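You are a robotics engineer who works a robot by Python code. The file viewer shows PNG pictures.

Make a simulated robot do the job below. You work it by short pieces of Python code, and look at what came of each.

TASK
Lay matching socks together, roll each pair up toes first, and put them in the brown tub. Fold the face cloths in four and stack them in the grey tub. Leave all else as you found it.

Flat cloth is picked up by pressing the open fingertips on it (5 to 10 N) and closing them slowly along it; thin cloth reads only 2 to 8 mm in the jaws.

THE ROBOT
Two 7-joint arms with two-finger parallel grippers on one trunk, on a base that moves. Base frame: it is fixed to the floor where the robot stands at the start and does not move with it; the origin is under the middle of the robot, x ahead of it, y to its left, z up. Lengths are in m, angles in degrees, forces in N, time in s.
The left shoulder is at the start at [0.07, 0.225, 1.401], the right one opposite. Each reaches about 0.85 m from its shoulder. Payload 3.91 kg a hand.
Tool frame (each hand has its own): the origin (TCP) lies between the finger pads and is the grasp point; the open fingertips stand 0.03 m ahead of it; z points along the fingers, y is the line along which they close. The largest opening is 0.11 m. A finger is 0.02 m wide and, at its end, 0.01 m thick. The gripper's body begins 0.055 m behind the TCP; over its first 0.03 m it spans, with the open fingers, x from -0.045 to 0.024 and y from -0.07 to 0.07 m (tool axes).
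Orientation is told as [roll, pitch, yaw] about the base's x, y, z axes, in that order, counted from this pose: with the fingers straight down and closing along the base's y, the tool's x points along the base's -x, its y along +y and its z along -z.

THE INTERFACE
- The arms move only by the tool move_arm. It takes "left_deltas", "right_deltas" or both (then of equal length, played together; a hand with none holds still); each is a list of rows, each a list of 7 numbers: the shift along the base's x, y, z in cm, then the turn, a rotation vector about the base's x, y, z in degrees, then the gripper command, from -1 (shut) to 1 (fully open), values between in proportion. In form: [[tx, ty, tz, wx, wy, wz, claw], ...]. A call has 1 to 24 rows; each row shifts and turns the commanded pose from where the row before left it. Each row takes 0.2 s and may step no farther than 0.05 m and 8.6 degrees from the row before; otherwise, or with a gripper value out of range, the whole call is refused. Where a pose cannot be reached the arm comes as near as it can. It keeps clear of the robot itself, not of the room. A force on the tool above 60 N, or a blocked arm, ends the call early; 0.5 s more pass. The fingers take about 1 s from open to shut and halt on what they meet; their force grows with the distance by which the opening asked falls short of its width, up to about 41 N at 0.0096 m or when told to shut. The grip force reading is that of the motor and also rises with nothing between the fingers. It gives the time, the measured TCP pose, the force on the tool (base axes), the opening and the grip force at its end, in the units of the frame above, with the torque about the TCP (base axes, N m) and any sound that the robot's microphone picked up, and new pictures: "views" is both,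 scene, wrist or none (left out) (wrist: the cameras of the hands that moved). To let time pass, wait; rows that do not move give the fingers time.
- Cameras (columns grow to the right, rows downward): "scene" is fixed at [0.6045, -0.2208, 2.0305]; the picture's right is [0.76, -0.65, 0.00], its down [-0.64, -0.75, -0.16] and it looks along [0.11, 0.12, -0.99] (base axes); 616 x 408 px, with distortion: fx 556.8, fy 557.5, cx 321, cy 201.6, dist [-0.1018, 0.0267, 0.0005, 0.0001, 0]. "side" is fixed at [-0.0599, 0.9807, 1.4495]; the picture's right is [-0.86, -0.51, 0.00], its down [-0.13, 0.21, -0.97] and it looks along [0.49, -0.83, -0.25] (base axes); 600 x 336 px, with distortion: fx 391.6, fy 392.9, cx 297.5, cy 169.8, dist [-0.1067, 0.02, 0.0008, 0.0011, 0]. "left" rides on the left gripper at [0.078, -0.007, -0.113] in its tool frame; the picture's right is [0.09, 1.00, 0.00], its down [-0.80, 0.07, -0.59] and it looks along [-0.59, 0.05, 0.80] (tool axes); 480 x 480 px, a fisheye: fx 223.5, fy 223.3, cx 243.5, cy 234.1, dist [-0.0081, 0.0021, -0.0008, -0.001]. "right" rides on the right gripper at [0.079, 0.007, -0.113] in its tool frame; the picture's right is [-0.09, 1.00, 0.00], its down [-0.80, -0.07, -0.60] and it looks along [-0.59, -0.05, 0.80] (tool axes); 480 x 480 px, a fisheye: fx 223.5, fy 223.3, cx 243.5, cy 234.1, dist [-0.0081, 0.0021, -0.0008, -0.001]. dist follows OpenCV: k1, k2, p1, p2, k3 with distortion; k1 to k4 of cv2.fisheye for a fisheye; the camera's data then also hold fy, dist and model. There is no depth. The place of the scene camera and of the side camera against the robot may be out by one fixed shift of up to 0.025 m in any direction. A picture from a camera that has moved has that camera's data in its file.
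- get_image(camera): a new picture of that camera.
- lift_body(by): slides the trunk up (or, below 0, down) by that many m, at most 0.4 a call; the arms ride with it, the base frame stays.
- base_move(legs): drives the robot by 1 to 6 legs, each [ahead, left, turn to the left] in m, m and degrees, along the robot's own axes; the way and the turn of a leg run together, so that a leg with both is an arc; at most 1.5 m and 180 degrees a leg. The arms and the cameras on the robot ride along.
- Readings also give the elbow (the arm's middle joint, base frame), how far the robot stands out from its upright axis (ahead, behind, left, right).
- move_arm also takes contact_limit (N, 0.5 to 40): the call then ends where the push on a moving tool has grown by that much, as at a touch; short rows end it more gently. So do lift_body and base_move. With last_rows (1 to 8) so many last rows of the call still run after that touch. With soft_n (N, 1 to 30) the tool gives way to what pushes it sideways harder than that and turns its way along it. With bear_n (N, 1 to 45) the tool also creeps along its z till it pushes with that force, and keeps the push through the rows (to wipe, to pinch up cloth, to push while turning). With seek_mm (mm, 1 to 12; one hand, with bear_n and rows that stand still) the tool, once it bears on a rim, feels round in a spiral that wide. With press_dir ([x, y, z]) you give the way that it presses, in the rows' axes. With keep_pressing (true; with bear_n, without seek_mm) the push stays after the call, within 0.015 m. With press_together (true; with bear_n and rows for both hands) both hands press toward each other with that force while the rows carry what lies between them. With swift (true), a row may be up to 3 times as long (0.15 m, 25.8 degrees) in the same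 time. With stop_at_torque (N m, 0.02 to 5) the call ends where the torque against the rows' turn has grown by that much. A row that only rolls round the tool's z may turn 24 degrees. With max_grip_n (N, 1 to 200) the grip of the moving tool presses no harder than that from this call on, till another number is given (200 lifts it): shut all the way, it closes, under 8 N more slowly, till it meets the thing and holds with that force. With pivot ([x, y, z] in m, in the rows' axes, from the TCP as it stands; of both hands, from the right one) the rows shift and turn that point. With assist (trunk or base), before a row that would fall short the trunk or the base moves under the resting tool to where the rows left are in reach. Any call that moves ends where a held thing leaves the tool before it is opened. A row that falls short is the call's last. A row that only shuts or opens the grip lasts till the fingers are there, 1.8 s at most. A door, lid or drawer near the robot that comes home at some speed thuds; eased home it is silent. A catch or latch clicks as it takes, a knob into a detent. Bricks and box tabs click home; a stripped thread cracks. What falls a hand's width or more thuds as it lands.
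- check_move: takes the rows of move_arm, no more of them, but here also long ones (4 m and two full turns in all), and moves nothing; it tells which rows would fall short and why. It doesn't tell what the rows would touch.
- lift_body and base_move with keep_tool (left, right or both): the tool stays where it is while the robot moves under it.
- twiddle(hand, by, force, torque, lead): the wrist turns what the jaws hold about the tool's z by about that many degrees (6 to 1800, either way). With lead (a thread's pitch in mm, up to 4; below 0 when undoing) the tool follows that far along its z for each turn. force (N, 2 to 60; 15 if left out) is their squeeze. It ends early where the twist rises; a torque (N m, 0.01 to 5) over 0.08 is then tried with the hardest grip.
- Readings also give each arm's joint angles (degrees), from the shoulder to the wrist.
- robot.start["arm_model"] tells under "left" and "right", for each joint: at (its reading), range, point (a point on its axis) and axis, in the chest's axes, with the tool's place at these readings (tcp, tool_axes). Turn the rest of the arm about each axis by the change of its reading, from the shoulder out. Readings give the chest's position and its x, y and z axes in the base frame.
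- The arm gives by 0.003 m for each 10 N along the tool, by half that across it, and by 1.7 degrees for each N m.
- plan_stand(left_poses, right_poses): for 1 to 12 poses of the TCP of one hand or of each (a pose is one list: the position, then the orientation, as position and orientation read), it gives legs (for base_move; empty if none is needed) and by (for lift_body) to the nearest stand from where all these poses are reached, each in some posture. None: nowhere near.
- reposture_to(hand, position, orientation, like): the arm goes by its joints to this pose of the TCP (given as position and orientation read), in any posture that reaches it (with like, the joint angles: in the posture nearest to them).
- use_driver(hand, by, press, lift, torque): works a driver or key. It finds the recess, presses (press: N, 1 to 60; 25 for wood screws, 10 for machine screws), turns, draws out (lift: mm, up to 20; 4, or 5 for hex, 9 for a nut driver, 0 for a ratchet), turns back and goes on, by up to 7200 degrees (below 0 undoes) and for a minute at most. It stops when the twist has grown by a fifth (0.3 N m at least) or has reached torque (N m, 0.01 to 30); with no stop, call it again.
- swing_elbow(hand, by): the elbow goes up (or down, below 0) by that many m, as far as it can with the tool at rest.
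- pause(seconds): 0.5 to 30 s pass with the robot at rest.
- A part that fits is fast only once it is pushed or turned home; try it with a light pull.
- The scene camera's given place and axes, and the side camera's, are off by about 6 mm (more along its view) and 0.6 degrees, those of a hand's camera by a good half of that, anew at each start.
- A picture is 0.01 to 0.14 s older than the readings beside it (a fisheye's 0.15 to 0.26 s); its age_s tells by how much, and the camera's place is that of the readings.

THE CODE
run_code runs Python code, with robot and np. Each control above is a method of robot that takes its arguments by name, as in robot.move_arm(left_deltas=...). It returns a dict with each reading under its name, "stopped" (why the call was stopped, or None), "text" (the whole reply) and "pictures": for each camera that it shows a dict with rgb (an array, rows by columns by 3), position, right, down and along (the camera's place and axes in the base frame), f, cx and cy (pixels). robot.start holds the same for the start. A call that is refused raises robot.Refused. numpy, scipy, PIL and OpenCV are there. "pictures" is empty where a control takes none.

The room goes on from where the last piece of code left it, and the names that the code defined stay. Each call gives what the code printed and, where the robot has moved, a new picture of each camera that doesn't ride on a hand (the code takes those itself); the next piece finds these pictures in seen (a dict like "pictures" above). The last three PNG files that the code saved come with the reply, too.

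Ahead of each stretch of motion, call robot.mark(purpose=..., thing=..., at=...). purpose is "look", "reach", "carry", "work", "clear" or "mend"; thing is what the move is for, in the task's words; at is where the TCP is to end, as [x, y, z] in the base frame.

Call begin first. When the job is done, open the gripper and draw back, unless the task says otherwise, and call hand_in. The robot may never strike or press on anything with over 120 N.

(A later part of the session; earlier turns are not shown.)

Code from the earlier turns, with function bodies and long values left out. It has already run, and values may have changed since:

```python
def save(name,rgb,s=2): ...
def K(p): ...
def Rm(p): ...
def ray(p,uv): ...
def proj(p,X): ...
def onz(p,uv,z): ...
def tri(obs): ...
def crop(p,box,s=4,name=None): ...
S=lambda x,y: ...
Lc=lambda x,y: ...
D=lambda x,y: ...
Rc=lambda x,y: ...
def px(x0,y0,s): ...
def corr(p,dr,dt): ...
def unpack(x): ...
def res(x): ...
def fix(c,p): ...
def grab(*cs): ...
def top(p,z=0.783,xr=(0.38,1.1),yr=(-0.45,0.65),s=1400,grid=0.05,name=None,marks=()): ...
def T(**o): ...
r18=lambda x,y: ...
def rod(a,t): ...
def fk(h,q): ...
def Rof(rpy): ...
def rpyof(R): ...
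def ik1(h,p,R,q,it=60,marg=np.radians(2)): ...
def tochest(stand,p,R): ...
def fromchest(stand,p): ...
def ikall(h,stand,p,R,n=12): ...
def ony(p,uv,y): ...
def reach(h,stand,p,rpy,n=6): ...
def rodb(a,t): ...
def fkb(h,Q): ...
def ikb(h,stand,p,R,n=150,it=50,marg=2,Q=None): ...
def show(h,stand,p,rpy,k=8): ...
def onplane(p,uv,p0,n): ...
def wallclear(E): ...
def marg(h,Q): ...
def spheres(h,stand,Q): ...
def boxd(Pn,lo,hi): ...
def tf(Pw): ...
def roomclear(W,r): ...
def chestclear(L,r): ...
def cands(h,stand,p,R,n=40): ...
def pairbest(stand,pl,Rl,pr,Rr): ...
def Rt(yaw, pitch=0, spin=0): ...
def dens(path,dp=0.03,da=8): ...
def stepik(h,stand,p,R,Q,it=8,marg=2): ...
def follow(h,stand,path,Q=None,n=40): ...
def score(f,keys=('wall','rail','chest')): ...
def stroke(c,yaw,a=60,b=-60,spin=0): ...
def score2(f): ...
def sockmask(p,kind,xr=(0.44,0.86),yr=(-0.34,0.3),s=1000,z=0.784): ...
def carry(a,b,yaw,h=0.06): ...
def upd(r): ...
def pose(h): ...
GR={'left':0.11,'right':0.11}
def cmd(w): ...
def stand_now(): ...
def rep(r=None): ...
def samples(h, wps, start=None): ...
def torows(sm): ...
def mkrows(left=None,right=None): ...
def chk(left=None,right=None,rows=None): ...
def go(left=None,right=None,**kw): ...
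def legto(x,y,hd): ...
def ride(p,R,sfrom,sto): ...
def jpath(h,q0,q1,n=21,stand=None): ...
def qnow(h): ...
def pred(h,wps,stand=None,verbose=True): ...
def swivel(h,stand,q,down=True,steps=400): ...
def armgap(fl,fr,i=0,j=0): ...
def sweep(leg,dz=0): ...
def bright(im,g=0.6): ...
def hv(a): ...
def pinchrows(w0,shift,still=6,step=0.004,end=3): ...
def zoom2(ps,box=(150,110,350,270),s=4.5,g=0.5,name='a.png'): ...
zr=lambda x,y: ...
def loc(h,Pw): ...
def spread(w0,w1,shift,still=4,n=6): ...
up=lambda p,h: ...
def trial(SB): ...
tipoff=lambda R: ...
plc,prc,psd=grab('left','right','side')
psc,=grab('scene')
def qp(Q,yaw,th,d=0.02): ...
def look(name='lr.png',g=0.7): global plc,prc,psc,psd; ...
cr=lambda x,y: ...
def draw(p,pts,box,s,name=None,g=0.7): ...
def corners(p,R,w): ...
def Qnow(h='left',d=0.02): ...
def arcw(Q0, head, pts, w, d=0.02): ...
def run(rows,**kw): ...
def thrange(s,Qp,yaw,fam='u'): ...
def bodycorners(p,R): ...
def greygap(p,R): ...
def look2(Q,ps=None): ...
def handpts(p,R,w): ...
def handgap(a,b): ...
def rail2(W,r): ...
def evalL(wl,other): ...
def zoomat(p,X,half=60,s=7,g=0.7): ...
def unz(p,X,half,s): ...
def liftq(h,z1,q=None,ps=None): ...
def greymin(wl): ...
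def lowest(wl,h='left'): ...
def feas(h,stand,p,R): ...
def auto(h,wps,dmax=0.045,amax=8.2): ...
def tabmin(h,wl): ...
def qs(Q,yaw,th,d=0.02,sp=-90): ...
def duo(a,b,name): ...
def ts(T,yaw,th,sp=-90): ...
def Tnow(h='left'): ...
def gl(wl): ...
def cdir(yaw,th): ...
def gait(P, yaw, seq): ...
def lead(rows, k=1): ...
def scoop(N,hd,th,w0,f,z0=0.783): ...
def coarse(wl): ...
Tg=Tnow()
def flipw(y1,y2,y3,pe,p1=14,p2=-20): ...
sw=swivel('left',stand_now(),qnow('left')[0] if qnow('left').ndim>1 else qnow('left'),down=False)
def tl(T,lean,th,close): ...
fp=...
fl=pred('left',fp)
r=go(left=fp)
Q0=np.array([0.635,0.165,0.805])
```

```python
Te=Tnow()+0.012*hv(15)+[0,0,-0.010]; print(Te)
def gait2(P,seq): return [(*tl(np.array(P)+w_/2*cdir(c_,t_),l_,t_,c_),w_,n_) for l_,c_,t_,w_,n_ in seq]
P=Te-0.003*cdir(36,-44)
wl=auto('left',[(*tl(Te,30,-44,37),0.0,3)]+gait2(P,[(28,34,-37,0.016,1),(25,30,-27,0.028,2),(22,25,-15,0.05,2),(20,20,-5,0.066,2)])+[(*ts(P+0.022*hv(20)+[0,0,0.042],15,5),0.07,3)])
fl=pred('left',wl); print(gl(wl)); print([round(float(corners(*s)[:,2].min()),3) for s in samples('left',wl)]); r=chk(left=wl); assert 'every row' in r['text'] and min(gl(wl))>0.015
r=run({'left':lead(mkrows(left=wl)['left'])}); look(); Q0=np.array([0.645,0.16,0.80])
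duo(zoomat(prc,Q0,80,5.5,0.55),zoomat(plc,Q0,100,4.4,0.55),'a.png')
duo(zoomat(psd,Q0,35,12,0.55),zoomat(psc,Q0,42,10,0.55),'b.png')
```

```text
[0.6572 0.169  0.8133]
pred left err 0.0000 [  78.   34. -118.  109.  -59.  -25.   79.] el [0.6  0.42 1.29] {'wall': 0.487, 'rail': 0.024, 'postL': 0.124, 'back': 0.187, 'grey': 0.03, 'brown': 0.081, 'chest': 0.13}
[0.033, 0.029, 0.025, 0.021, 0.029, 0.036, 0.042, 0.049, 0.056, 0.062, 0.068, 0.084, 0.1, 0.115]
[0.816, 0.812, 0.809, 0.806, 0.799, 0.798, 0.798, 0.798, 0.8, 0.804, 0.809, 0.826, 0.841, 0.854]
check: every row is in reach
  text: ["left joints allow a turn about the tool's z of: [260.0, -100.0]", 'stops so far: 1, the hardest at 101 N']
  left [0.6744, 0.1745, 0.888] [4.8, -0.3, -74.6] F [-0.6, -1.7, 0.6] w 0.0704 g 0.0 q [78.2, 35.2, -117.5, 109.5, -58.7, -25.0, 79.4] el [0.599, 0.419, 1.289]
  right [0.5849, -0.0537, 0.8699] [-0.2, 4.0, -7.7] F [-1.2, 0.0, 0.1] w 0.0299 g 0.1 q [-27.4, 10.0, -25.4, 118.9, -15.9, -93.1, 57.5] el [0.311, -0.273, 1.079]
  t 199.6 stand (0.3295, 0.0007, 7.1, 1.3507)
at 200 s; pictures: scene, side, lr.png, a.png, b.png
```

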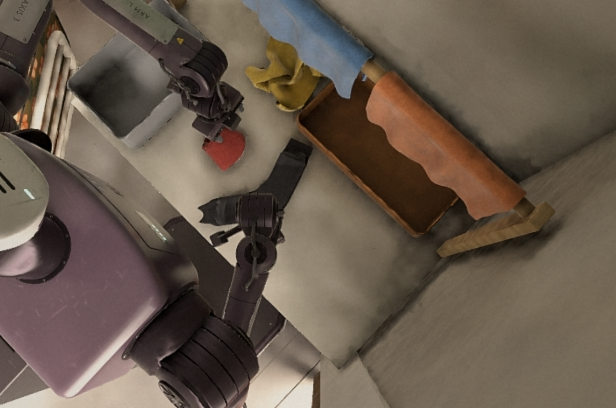

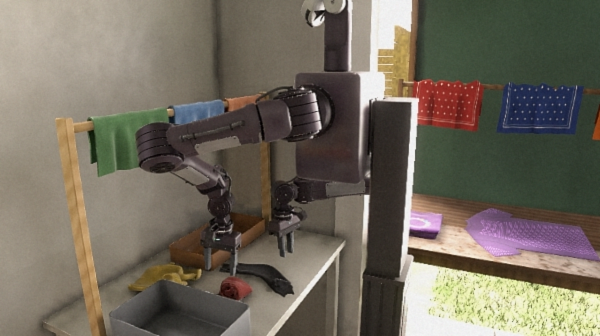

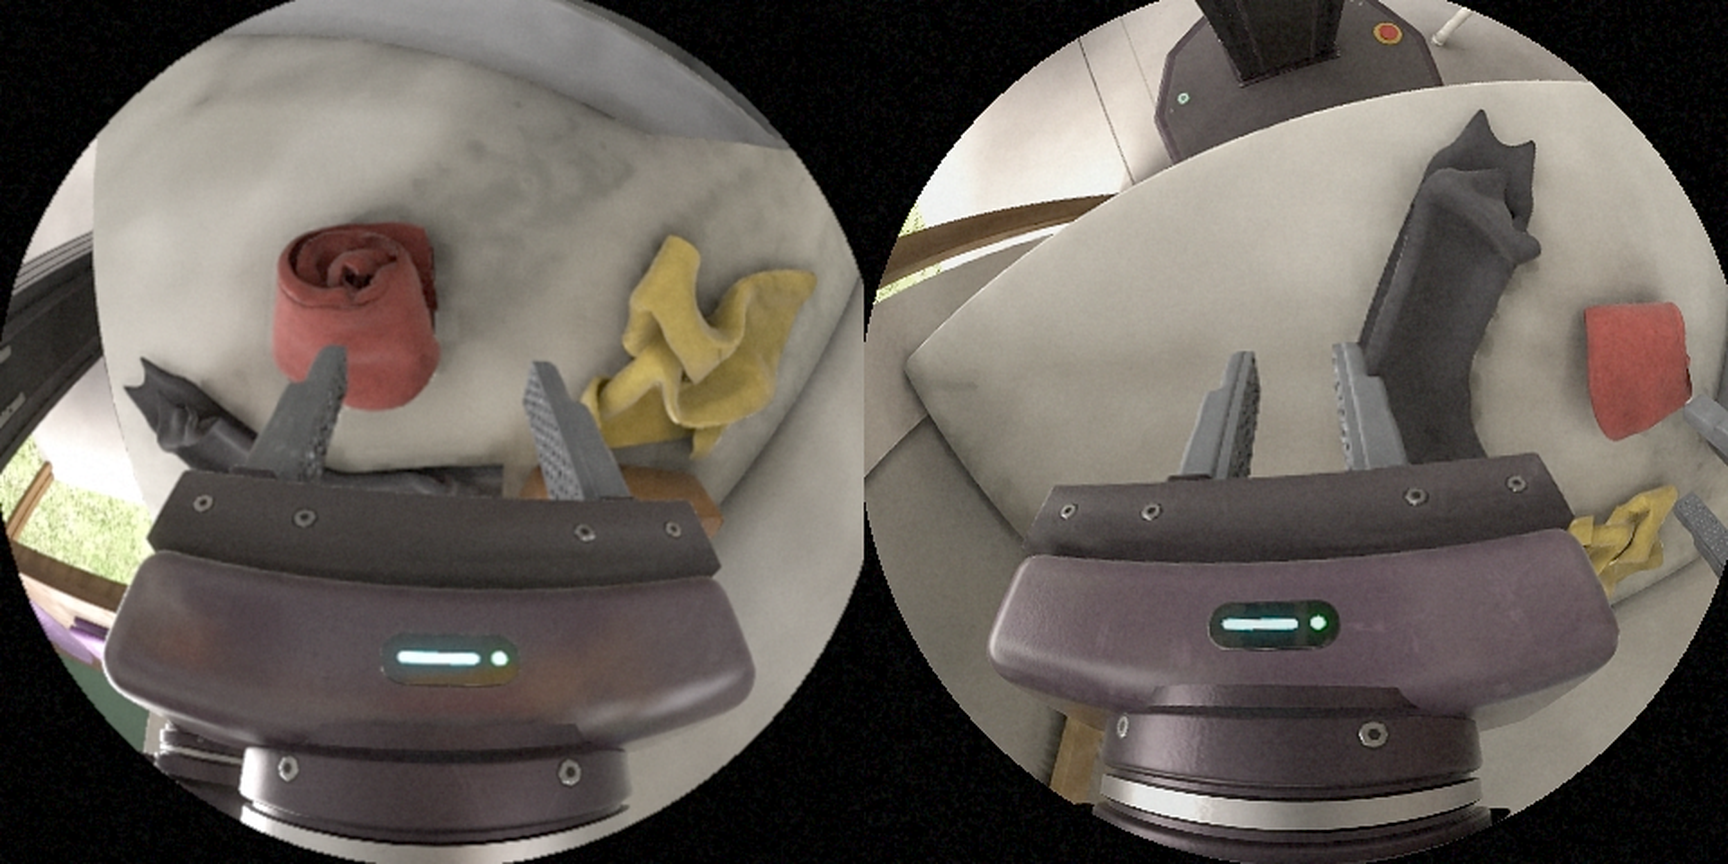

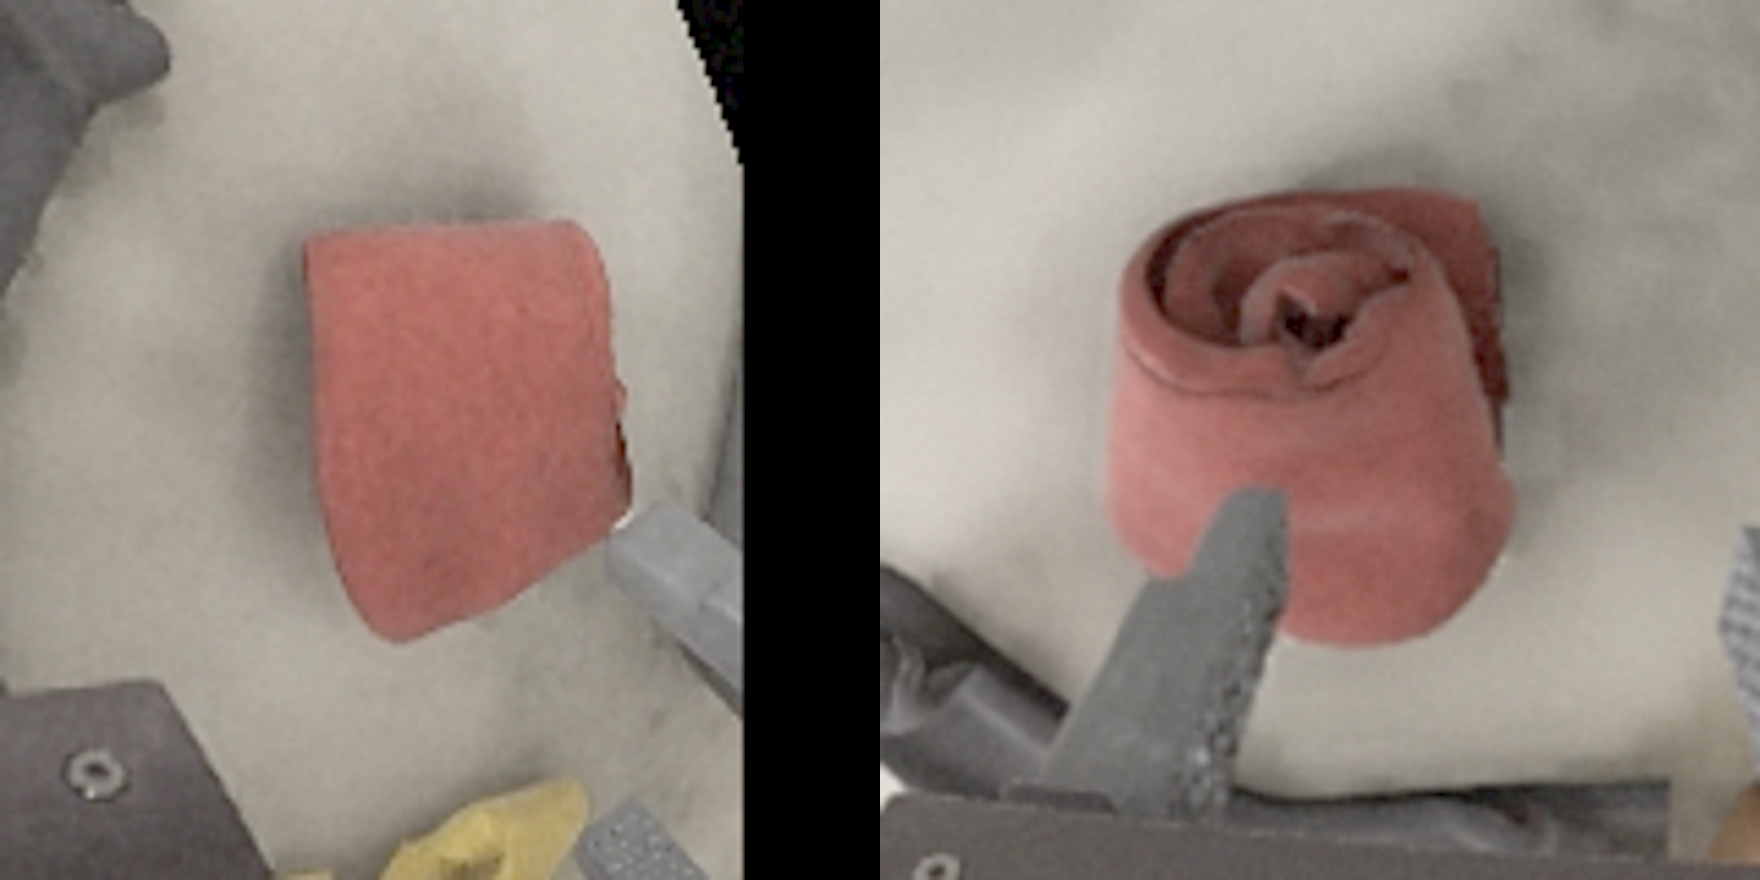

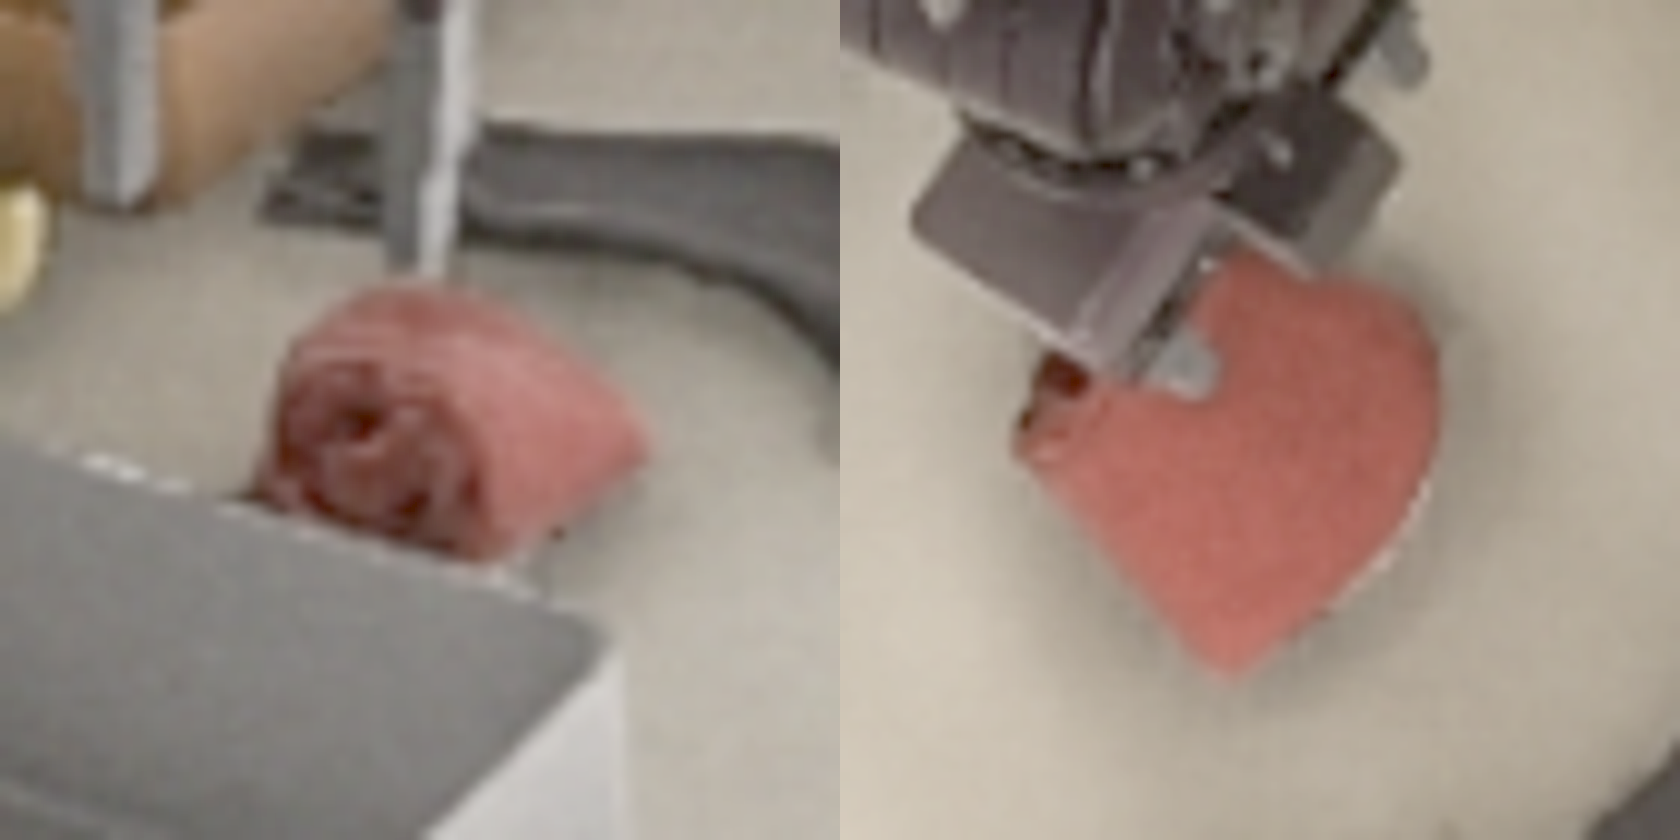

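```python
uR=unz(prc,Q0,80,5.5); uL=unz(plc,Q0,100,4.4); uS=unz(psd,Q0,35,12); uC=unz(psc,Q0,42,10)
print('back R',tri([(prc,uR(305,243)),(psd,uS(648,445)),(psc,uC(1228-840,678))]))
print('back L',tri([(psd,uS(488,500)),(plc,uL(1122-880,300)),(psc,uC(1015-840,440))]))
print('top L',tri([(psd,uS(400,385)),(plc,uL(1290-880,388))]))
print('front R',tri([(prc,uR(398,642)),(plc,uL(1505-880,545))]))
print('cuff L',onz(plc,uL(1480-880,205),0.785))
Qb=np.array([0.53,0.055,0.79])
duo(zoomat(prc,Qb,70,7,0.4),zoomat(psc,Qb,35,14,0.4),'a.png')
```

```text
back R (array([0.6006, 0.1222, 0.7877]), [array([0.2, 0.1]), array([0.1, 0. ]), array([ 0.1, -0. ])])
back L (array([0.5977, 0.1883, 0.8116]), [array([ 0.3, -1. ]), array([ 1. , -5.1]), array([0.9, 0.8])])
top L (array([0.6351, 0.1783, 0.8231]), [array([-0.1,  0.1]), array([-0.5,  0.4])])
front R (array([0.6909, 0.1507, 0.8081]), [array([ 0.2, -0.7]), array([0.6, 0.7])])
cuff L [[0.6616 0.2171 0.785 ]]
at 200 s; pictures: a.png
```

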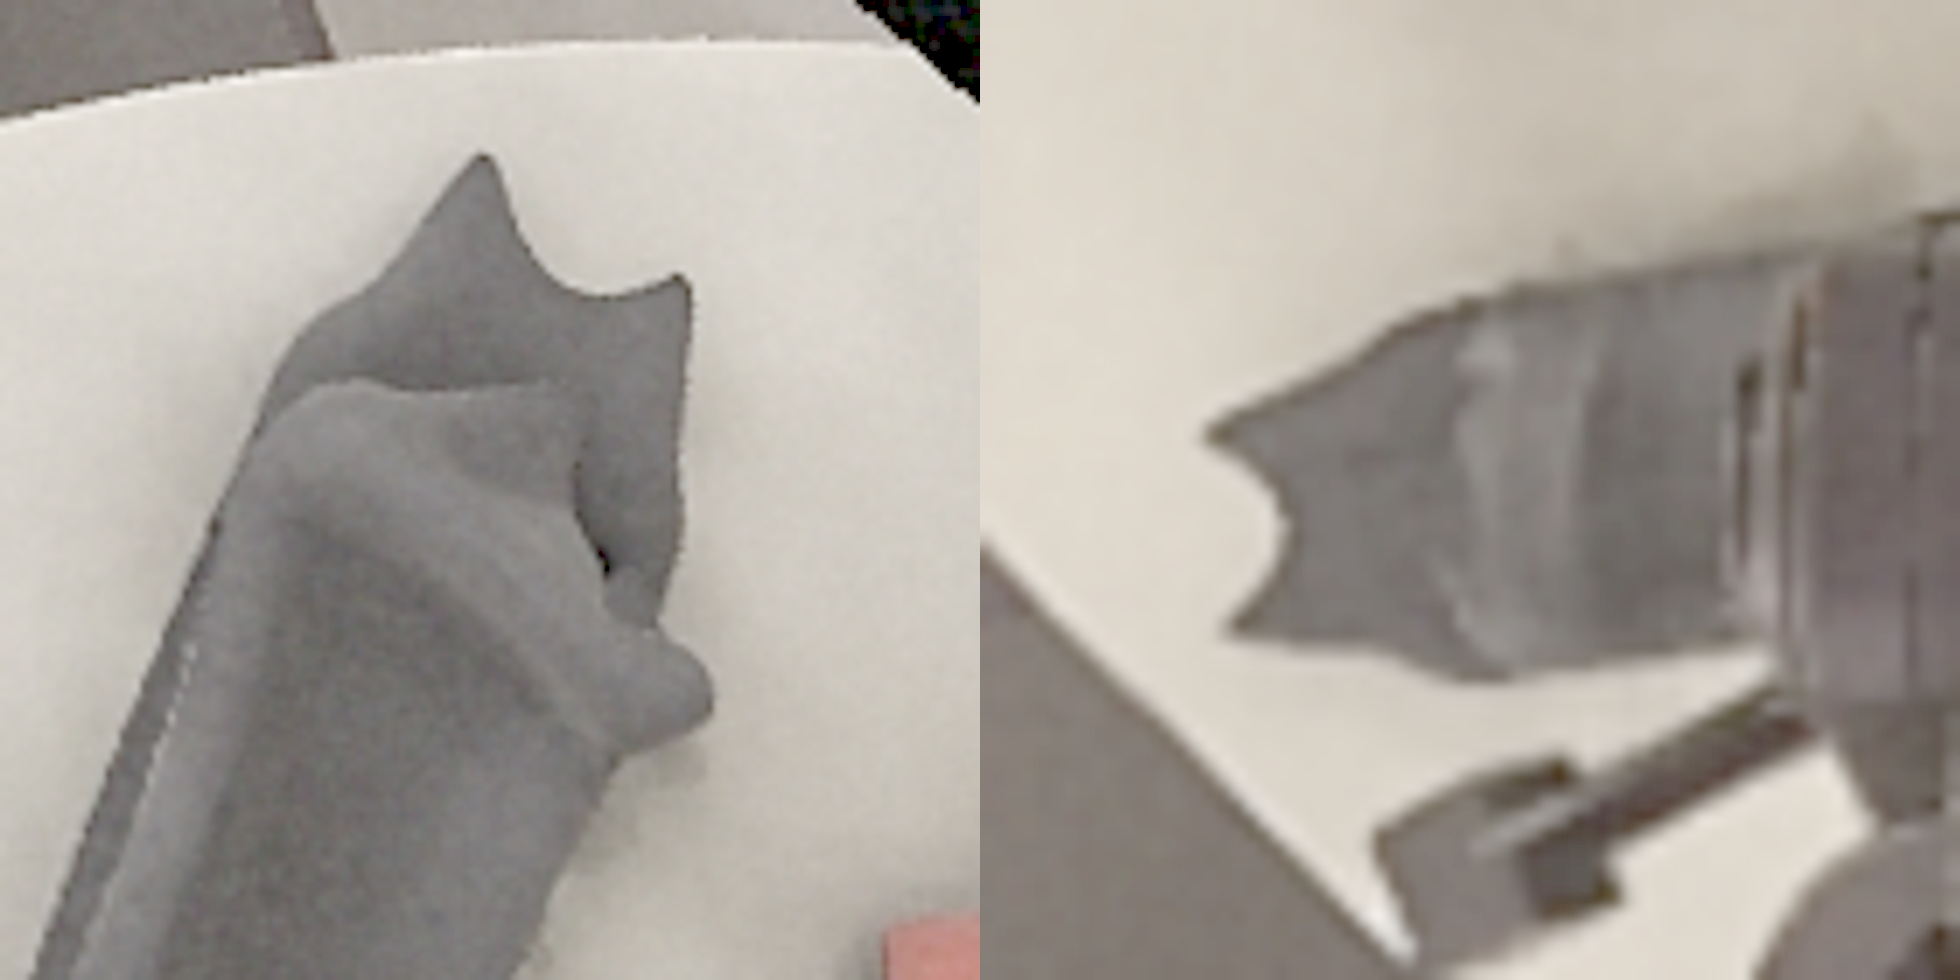

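```python
s0=stand_now()
def W2(u,v,z=0): 
    a=np.radians(6.2); return np.array([u*np.cos(a)-v*np.sin(a),u*np.sin(a)+v*np.cos(a),z])
print(tf(W2(0.87,-0.05)[None]))
for tz in (1.35,1.30,1.26,1.22):
    q,e=liftq('right',tz); W,r_,L=spheres('right',s0[:3]+(tz,),q); 
    print(tz,'right',np.degrees(q[0]).round(),e.round(4),{k:round(float(v[0]),3) for k,v in roomclear(W,r_).items() if k in('wall',)},chestclear(L,r_).round(3),W[0,2].round(2))
    print('   ',[[feas('left',s0[:3]+(tz,),*ts(W2(u,v,0.795),hd_,th_)) for th_ in (0,10,20)] for u,v,hd_ in((0.865,-0.05,0),(0.865,-0.14,-10),(0.90,-0.06,-10))])
```

```text
[[ 0.87 -0.05  0.  ]]
1.35 right [-28.  10. -25. 119. -16. -93.  57.] [0.] {'wall': 0.111} [0.062] [ 0.31 -0.27  1.08]
    [[0, 0, 0], [0, 0, 0], [0, 0, 0]]
1.3 right [ -29.    7.  -24.  127.  -16. -101.   55.] [0.] {'wall': 0.116} [0.035] [ 0.3  -0.26  1.03]
    [[0, 0, 0], [0, 0, 0], [0, 0, 0]]
1.26 right [ -28.    5.  -25.  132.  -16. -108.   54.] [0.] {'wall': 0.12} [0.012] [ 0.3  -0.25  0.99]
    [[0, 0, 0], [0, 0, 0], [0, 0, 0]]
1.22 right [ -24.   12.  -32.  138.    0. -113.   48.] [0.0058] {'wall': 0.1} [-0.001] [ 0.33 -0.28  0.94]
    [[0, 0, 0], [0, 0, 0], [0, 0, 0]]
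at 200 s; pictures: none, as the robot has not moved
```

```python
def feas2(h,stand,p,R):
    Q,E=ikb(h,stand,p,R)
    if not len(Q): return 0
    W,r,L=spheres(h,stand,Q); rc=roomclear(W,r); ok=(np.min([v for k,v in rc.items() if k not in('brown','grey')],0)>0.01)&(chestclear(L,r)>0)
    return int(ok.sum())
def tubgap(P,u0=0.80,u1=0.985,v0=-0.365,v1=0.01,zr=0.84,t=0.008):
    T=tf(P); return min(boxd(T,[u0,v0,0],[u0+t,v1,zr]).min(),boxd(T,[u1-t,v0,0],[u1,v1,zr]).min(),boxd(T,[u0,v0,0],[u1,v0+t,zr]).min(),boxd(T,[u0,v1-t,0],[u1,v1,zr]).min())
for tz in (1.35,1.31,1.28,1.25):
    print(tz,[[feas2('left',s0[:3]+(tz,),*ts(W2(u,v,0.795),hd_,th_)) for th_ in (0,10,20,30)] for u,v,hd_ in((0.865,-0.05,0),(0.865,-0.14,-10),(0.90,-0.06,-10))])
top(psc,0.84,(0.74,1.08),(-0.32,0.2),2200,0.05,'b.png',marks=[W2(0.80,0.01),W2(0.80,-0.365),W2(0.985,0.01),W2(0.985,-0.365)]);
```

```text
1.35 [[36, 33, 46, 48], [0, 41, 50, 36], [43, 29, 43, 40]]
1.31 [[23, 34, 45, 47], [0, 35, 46, 58], [40, 40, 46, 51]]
1.28 [[19, 45, 55, 53], [0, 35, 43, 51], [34, 33, 49, 61]]
1.25 [[26, 27, 52, 62], [57, 41, 30, 43], [46, 30, 48, 49]]
at 200 s; pictures: b.png
```

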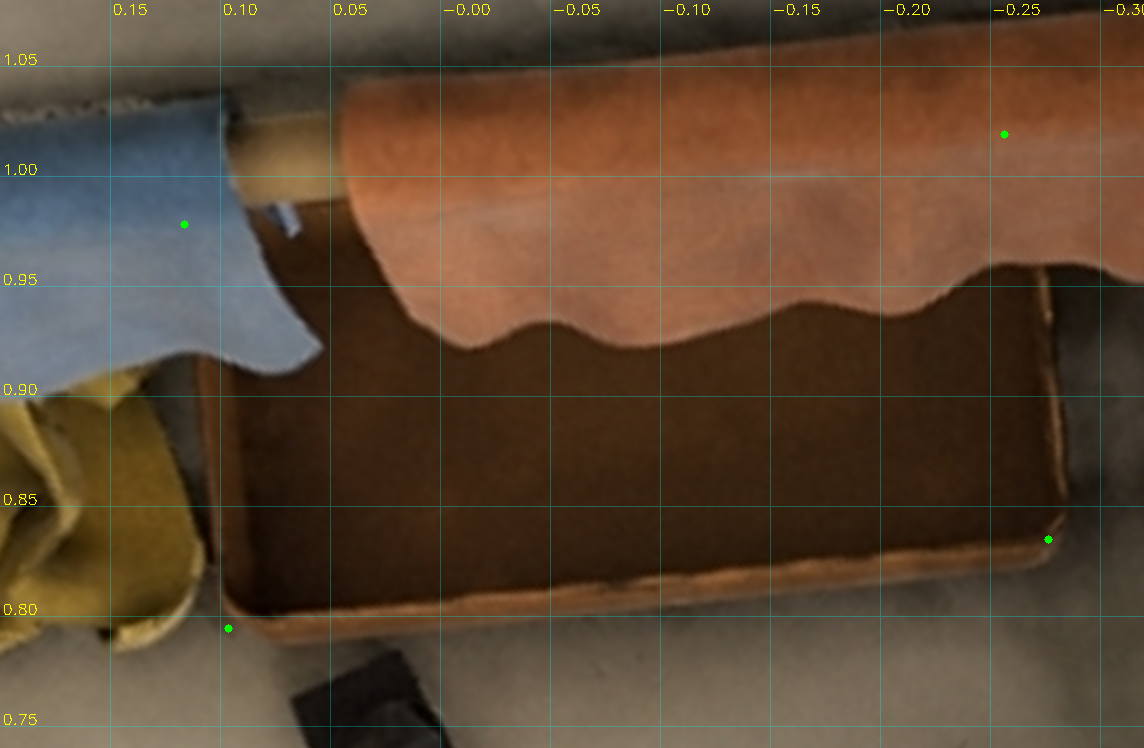

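```python
Tg=np.array([0.639,0.163,0.7955])
wl=auto('left',[(*ts(Tg+[-0.002,0,0.058],15,10),0.106,3),(*ts(Tg+[-0.001,0,0.03],15,10),0.106,2),(*ts(Tg,15,10),0.106,2),(None,None,0.046,1)])
fl=pred('left',wl); print(gl(wl)); print([round(float(corners(*s)[:,2].min()),3) for s in samples('left',wl)]); r=chk(left=wl); assert 'every row' in r['text']
robot.mark(purpose='reach',thing='rolled red socks',at=list(wl[2][0]))
rows=mkrows(left=wl)['left']; rows[0][6]=rows[1][6]=rows[2][6]
r=run({'left':rows}); look(); Q0=np.array([0.645,0.16,0.805])
duo(zoomat(prc,Q0,80,5.5,0.55),zoomat(plc,Q0,100,4.4,0.55),'a.png')
```

```text
pred left err 0.0000 [  69.   30. -124.  106.  -48.  -38.   78.] el [0.6  0.4  1.25] {'wall': 0.477, 'rail': 0.057, 'postL': 0.124, 'back': 0.306, 'grey': 0.068, 'brown': 0.116, 'chest': 0.138}
[0.115, 0.114, 0.113, 0.112, 0.101, 0.09, 0.079, 0.069, 0.069]
[0.854, 0.851, 0.847, 0.843, 0.829, 0.815, 0.8, 0.785, 0.79]
check: every row is in reach
  text: ["left joints allow a turn about the tool's z of: [260.0, -290.0]", 'stops so far: 1, the hardest at 101 N']
  left [0.6339, 0.1614, 0.825] [10.2, 0.4, -75.1] F [-0.7, -1.2, 1.4] w 0.0439 g 0.2 q [68.8, 30.6, -123.5, 106.5, -48.8, -39.4, 77.9] el [0.598, 0.399, 1.245]
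  right [0.5848, -0.0538, 0.87] [-0.2, 4.0, -7.7] F [-1.2, -0.2, -0.4] w 0.0299 g 0.0 q [-27.4, 10.1, -25.4, 118.8, -15.9, -93.0, 57.6] el [0.311, -0.273, 1.08]
  t 203.2 stand (0.3295, 0.0007, 7.1, 1.3516)
at 203 s; pictures: scene, side, lr.png, a.png
```

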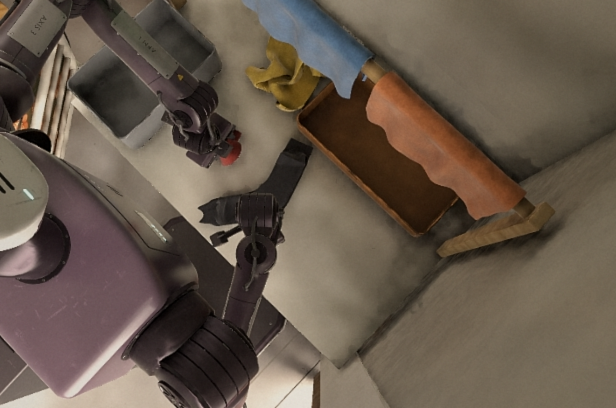

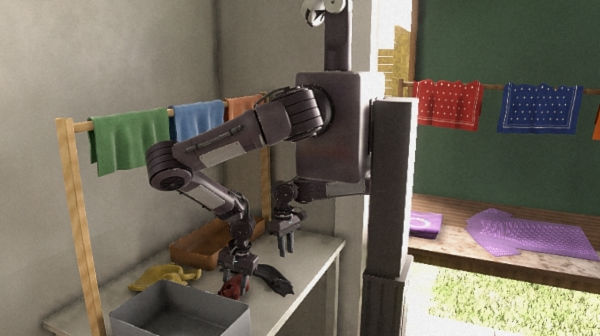

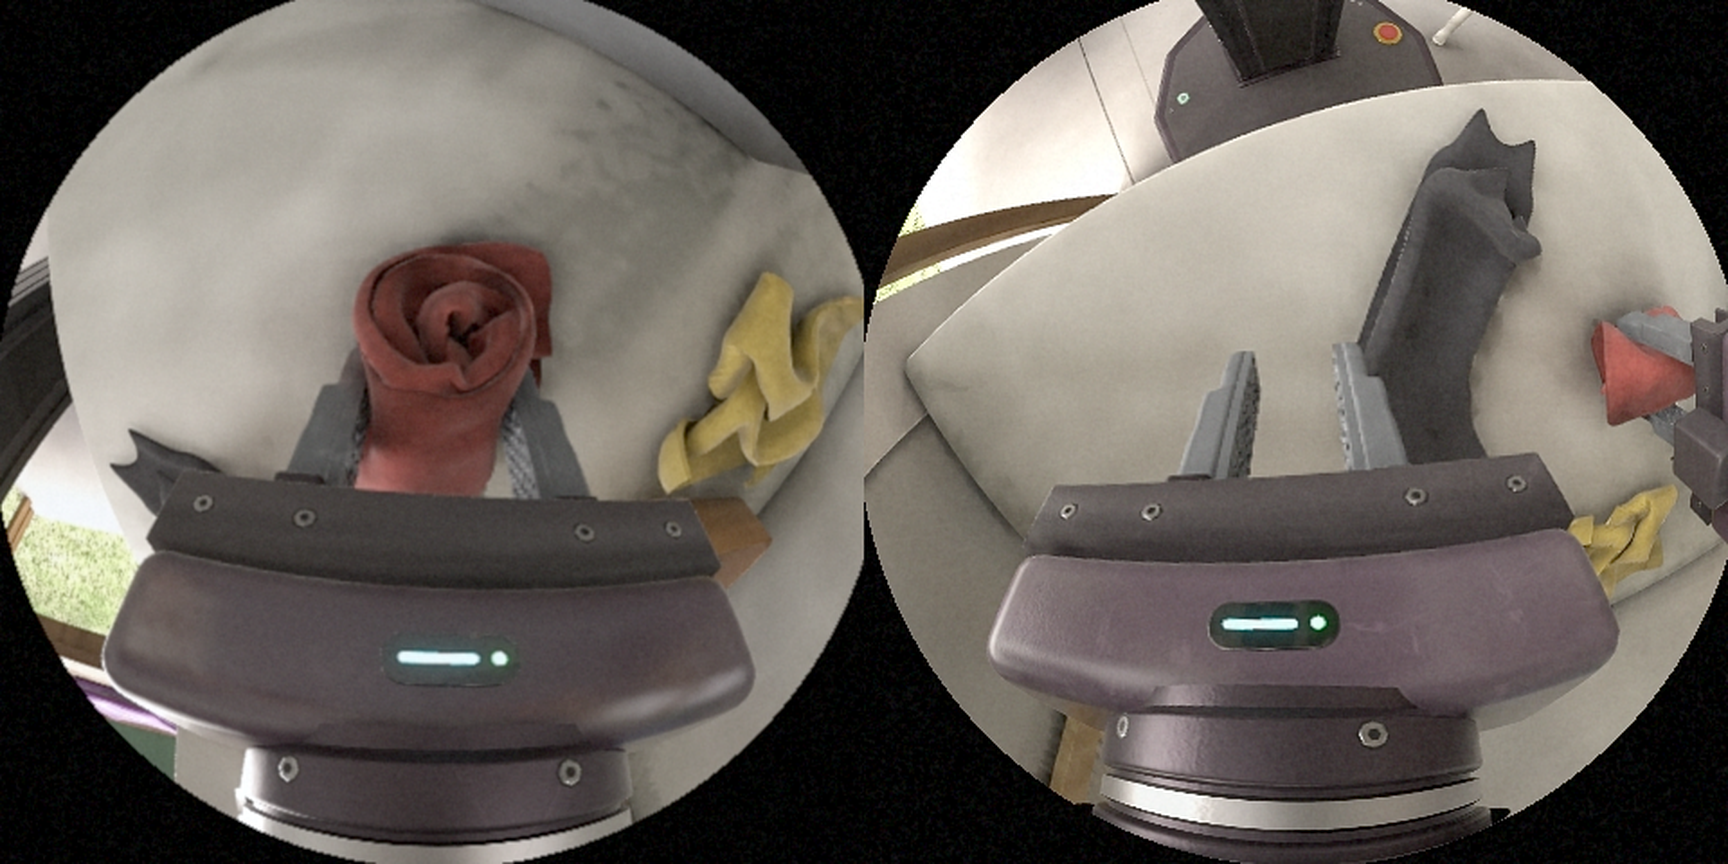

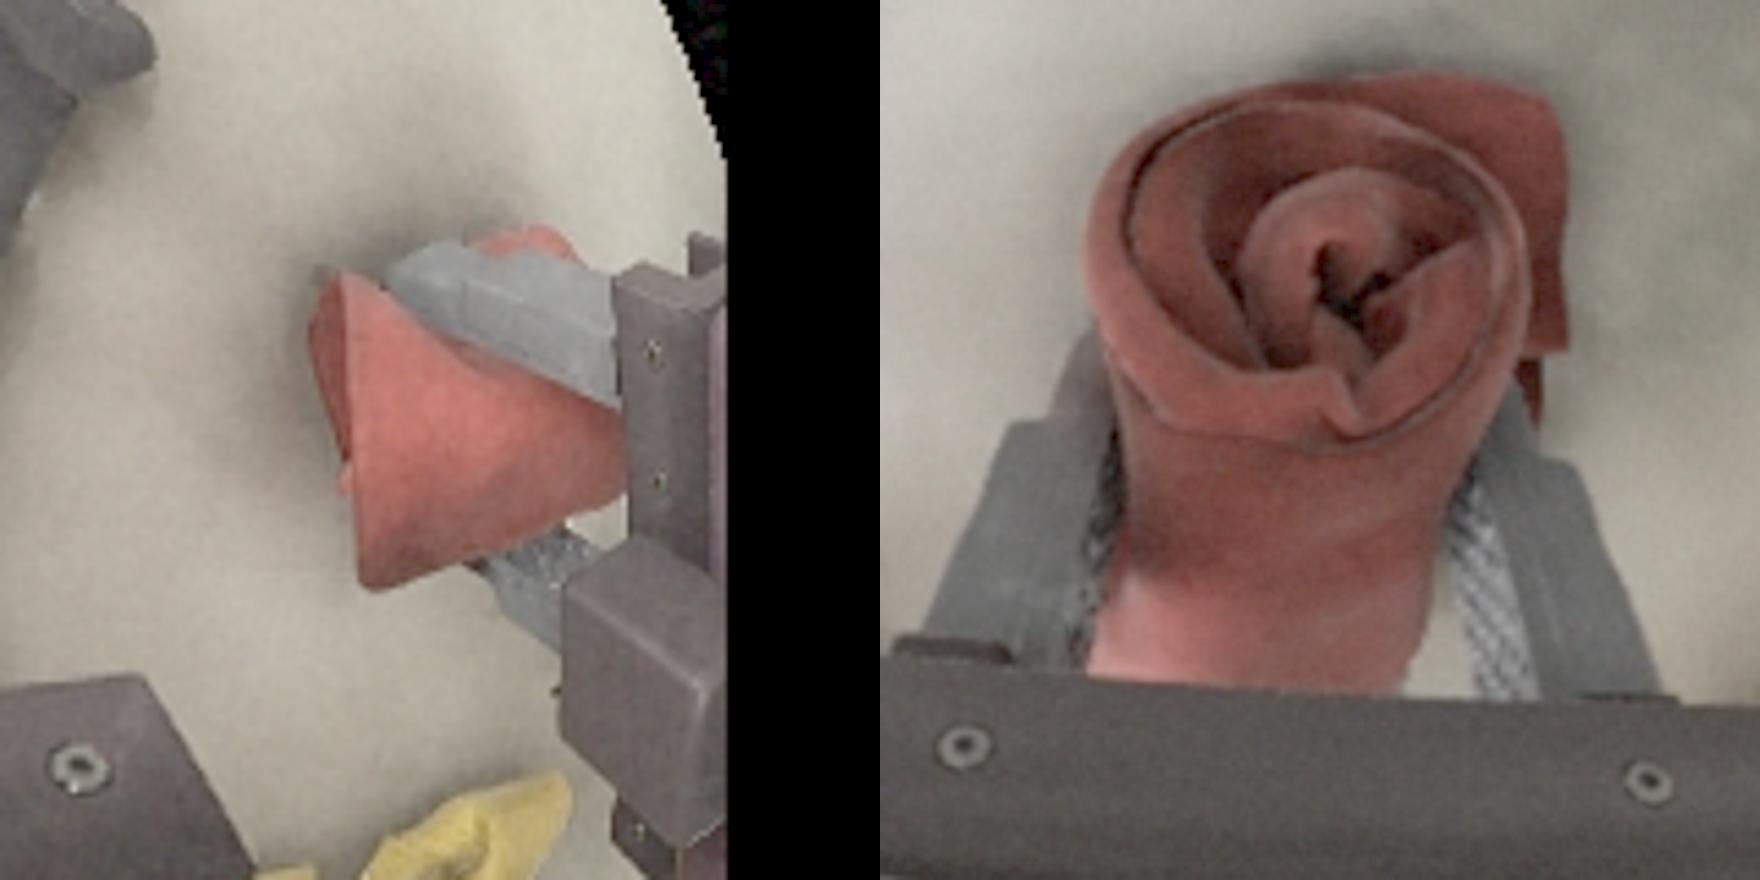

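```python
w=0.028
def report(wl,h='left'):
    fl=pred(h,wl); sm=samples(h,wl); o='right' if h=='left' else 'left'
    print(' grey',min(round(float(boxd(tf(handpts(*s)),[0.497,0.243,0],[0.795,0.445,0.882]).min()),3) for s in sm),'tub',round(min(tubgap(handpts(*s)) for s in sm),3),'rail',round(min(rail2(W_,fl['r']) for W_ in fl['W']),3),'hand',round(min(handgap((*pose(o),GR[o]),s) for s in sm),3),'low',round(min(handpts(*s)[:,2].min() for s in sm),3),'rows',len(sm)-1)
    return chk(**{h:wl}),fl
carry=auto('left',[(None,None,w,1),(*ts([0.645,0.16,0.84],14,11),w,3),(*ts([0.70,0.13,0.905],10,16),w,3),(*ts(W2(0.83,-0.05,0.915),4,24),w,4),(*ts(W2(0.915,-0.125,0.90),2,26),w,4)])
land=auto('left',[(*ts(W2(0.925,-0.13,0.858),2,24),w,2),(*ts(W2(0.895,-0.13,0.838),2,21),w,2),(*ts(W2(0.877,-0.13,0.802),2,17),w,3)])
r,fl=report(carry+land); print(np.degrees(fl['Q'][::4,0]).round())
```

```text
pred left err 0.0000 [  64.  -20. -116.   29.  -50.  -11.   50.] el [0.63 0.14 1.22] {'wall': 0.263, 'rail': -0.036, 'postL': 0.124, 'back': 0.114, 'grey': 0.069, 'brown': -0.017, 'chest': 0.048}
 grey 0.07 tub 0.026 rail -0.025 hand 0.032 low 0.789 rows 28
check: every row is in reach
[[  69.   30. -123.  106.  -49.  -39.   78.]
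 [  73.   32. -120.  113.  -56.  -38.   83.]
 [  80.   25. -113.  111.  -66.  -34.   86.]
 [  81.   15. -111.   98.  -64.  -32.   80.]
 [  80.    4. -111.   80.  -59.  -29.   70.]
 [  77.  -11. -112.   51.  -53.  -21.   58.]
 [  74.  -14. -114.   44.  -51.  -18.   55.]
 [  70.  -16. -115.   38.  -50.  -16.   53.]
 [  64.  -20. -116.   29.  -50.  -11.   50.]]
at 203 s; pictures: scene, side
```

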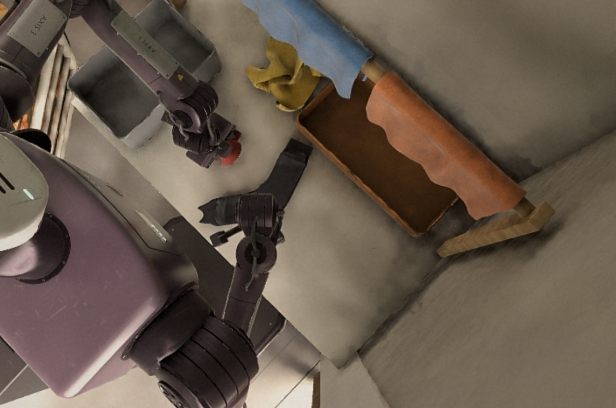

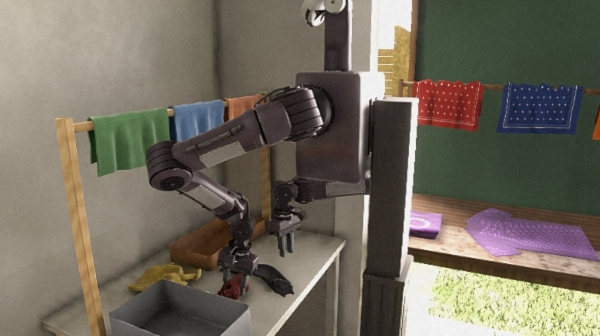

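```python
carry=auto('left',[(None,None,w,1),(*ts([0.645,0.16,0.835],14,14),w,3),(*ts([0.71,0.125,0.885],10,30),w,3),(*ts(W2(0.83,-0.05,0.895),4,40),w,4),(*ts(W2(0.905,-0.12,0.875),2,40),w,3)])
land=auto('left',[(*ts(W2(0.908,-0.125,0.848),2,34),w,2),(*ts(W2(0.89,-0.125,0.828),2,25),w,2),(*ts(W2(0.878,-0.125,0.802),2,16),w,3)])
r,fl=report(carry+land); print([round(float(rail2(W_,fl['r'])),3) for W_ in fl['W']]); print([round(tubgap(handpts(*s)),3) for s in samples('left',carry+land)])
```

```text
pred left err 0.0000 [  64.  -20. -115.   28.  -51.  -11.   48.] el [0.63 0.14 1.22] {'wall': 0.268, 'rail': 0.016, 'postL': 0.13, 'back': 0.145, 'grey': 0.069, 'brown': -0.017, 'chest': 0.049}
 grey 0.07 tub 0.027 rail 0.029 hand 0.017 low 0.789 rows 27
check: every row is in reach
[0.103, 0.103, 0.102, 0.101, 0.1, 0.092, 0.084, 0.078, 0.074, 0.071, 0.067, 0.065, 0.062, 0.06, 0.058, 0.056, 0.052, 0.046, 0.041, 0.036, 0.032, 0.029, 0.029, 0.029, 0.029, 0.029, 0.03, 0.03, 0.03, 0.031, 0.029, 0.029, 0.031, 0.033, 0.037]
[np.float64(0.111), np.float64(0.111), np.float64(0.118), np.float64(0.126), np.float64(0.136), np.float64(0.114), np.float64(0.096), np.float64(0.087), np.float64(0.069), np.float64(0.056), np.float64(0.041), np.float64(0.038), np.float64(0.041), np.float64(0.056), np.float64(0.055), np.float64(0.053), np.float64(0.051), np.float64(0.049), np.float64(0.047), np.float64(0.045), np.float64(0.043), np.float64(0.041), np.float64(0.039), np.float64(0.037), np.float64(0.036), np.float64(0.033), np.float64(0.03), np.float64(0.027)]
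at 203 s; pictures: scene, side
```

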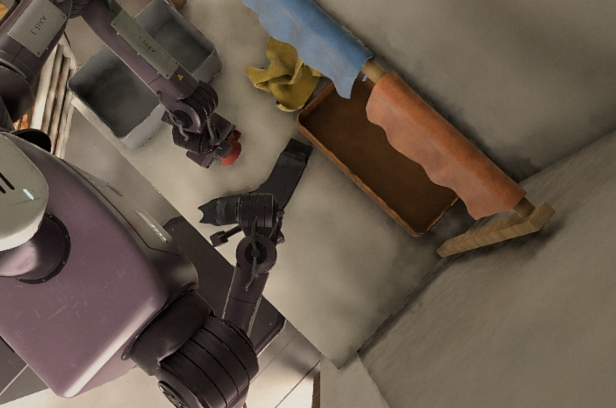

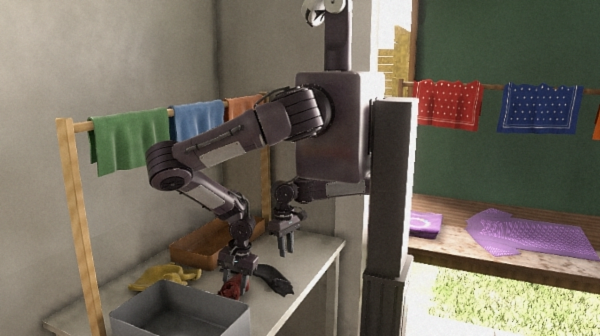

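```python
carry=auto('left',[(None,None,w,1),(*ts([0.648,0.163,0.835],12,14),w,3),(*ts([0.74,0.14,0.888],4,28),w,3),(*ts(W2(0.845,-0.04,0.895),-4,38),w,4),(*ts(W2(0.905,-0.12,0.875),-2,38),w,3)])
r,fl=report(carry); Wr,rr_,_=spheres('right',stand_now(),qnow('right'))
ag=min((np.linalg.norm(W_[0][:,None]-Wr[0][None],axis=-1)-fl['r'][:,None]-rr_[None]).min() for W_ in fl['W']); print('arm gap',ag)
assert 'every row' in r['text'] and ag>0.015
robot.mark(purpose='carry',thing='rolled red socks to the brown tub',at=list(land[-1][0]))
r=go(left=carry); look(); Q0=Tnow()
duo(zoomat(psd,Q0,42,10,0.55),zoomat(plc,Q0,120,3.5,0.55),'a.png')
```

```text
pred left err 0.0000 [  74.   -4. -117.   65.  -40.  -37.   55.] el [0.66 0.23 1.26] {'wall': 0.278, 'rail': 0.012, 'postL': 0.123, 'back': 0.162, 'grey': 0.069, 'brown': 0.047, 'chest': 0.092}
 grey 0.07 tub 0.038 rail 0.024 hand 0.042 low 0.789 rows 14
check: every row is in reach
arm gap 0.057810498955184954
  text: ["left joints allow a turn about the tool's z of: [260.0, -240.0]", 'stops so far: 1, the hardest at 101 N']
  left [0.8936, -0.0211, 0.8978] [38.0, -0.3, -92.1] F [-0.2, -0.3, 3.3] w 0.0282 g 0.5 q [74.6, -3.2, -117.4, 67.2, -39.5, -37.8, 56.3] el [0.659, 0.232, 1.263]
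  right [0.585, -0.0548, 0.8698] [-0.1, 4.0, -7.7] F [-1.2, -0.3, -0.4] w 0.0299 g 0.1 q [-27.5, 10.2, -25.5, 119.0, -15.8, -93.0, 57.6] el [0.311, -0.273, 1.079]
  t 207.5 stand (0.3295, 0.0007, 7.1, 1.3508)
at 208 s; pictures: scene, side, lr.png, a.png
```

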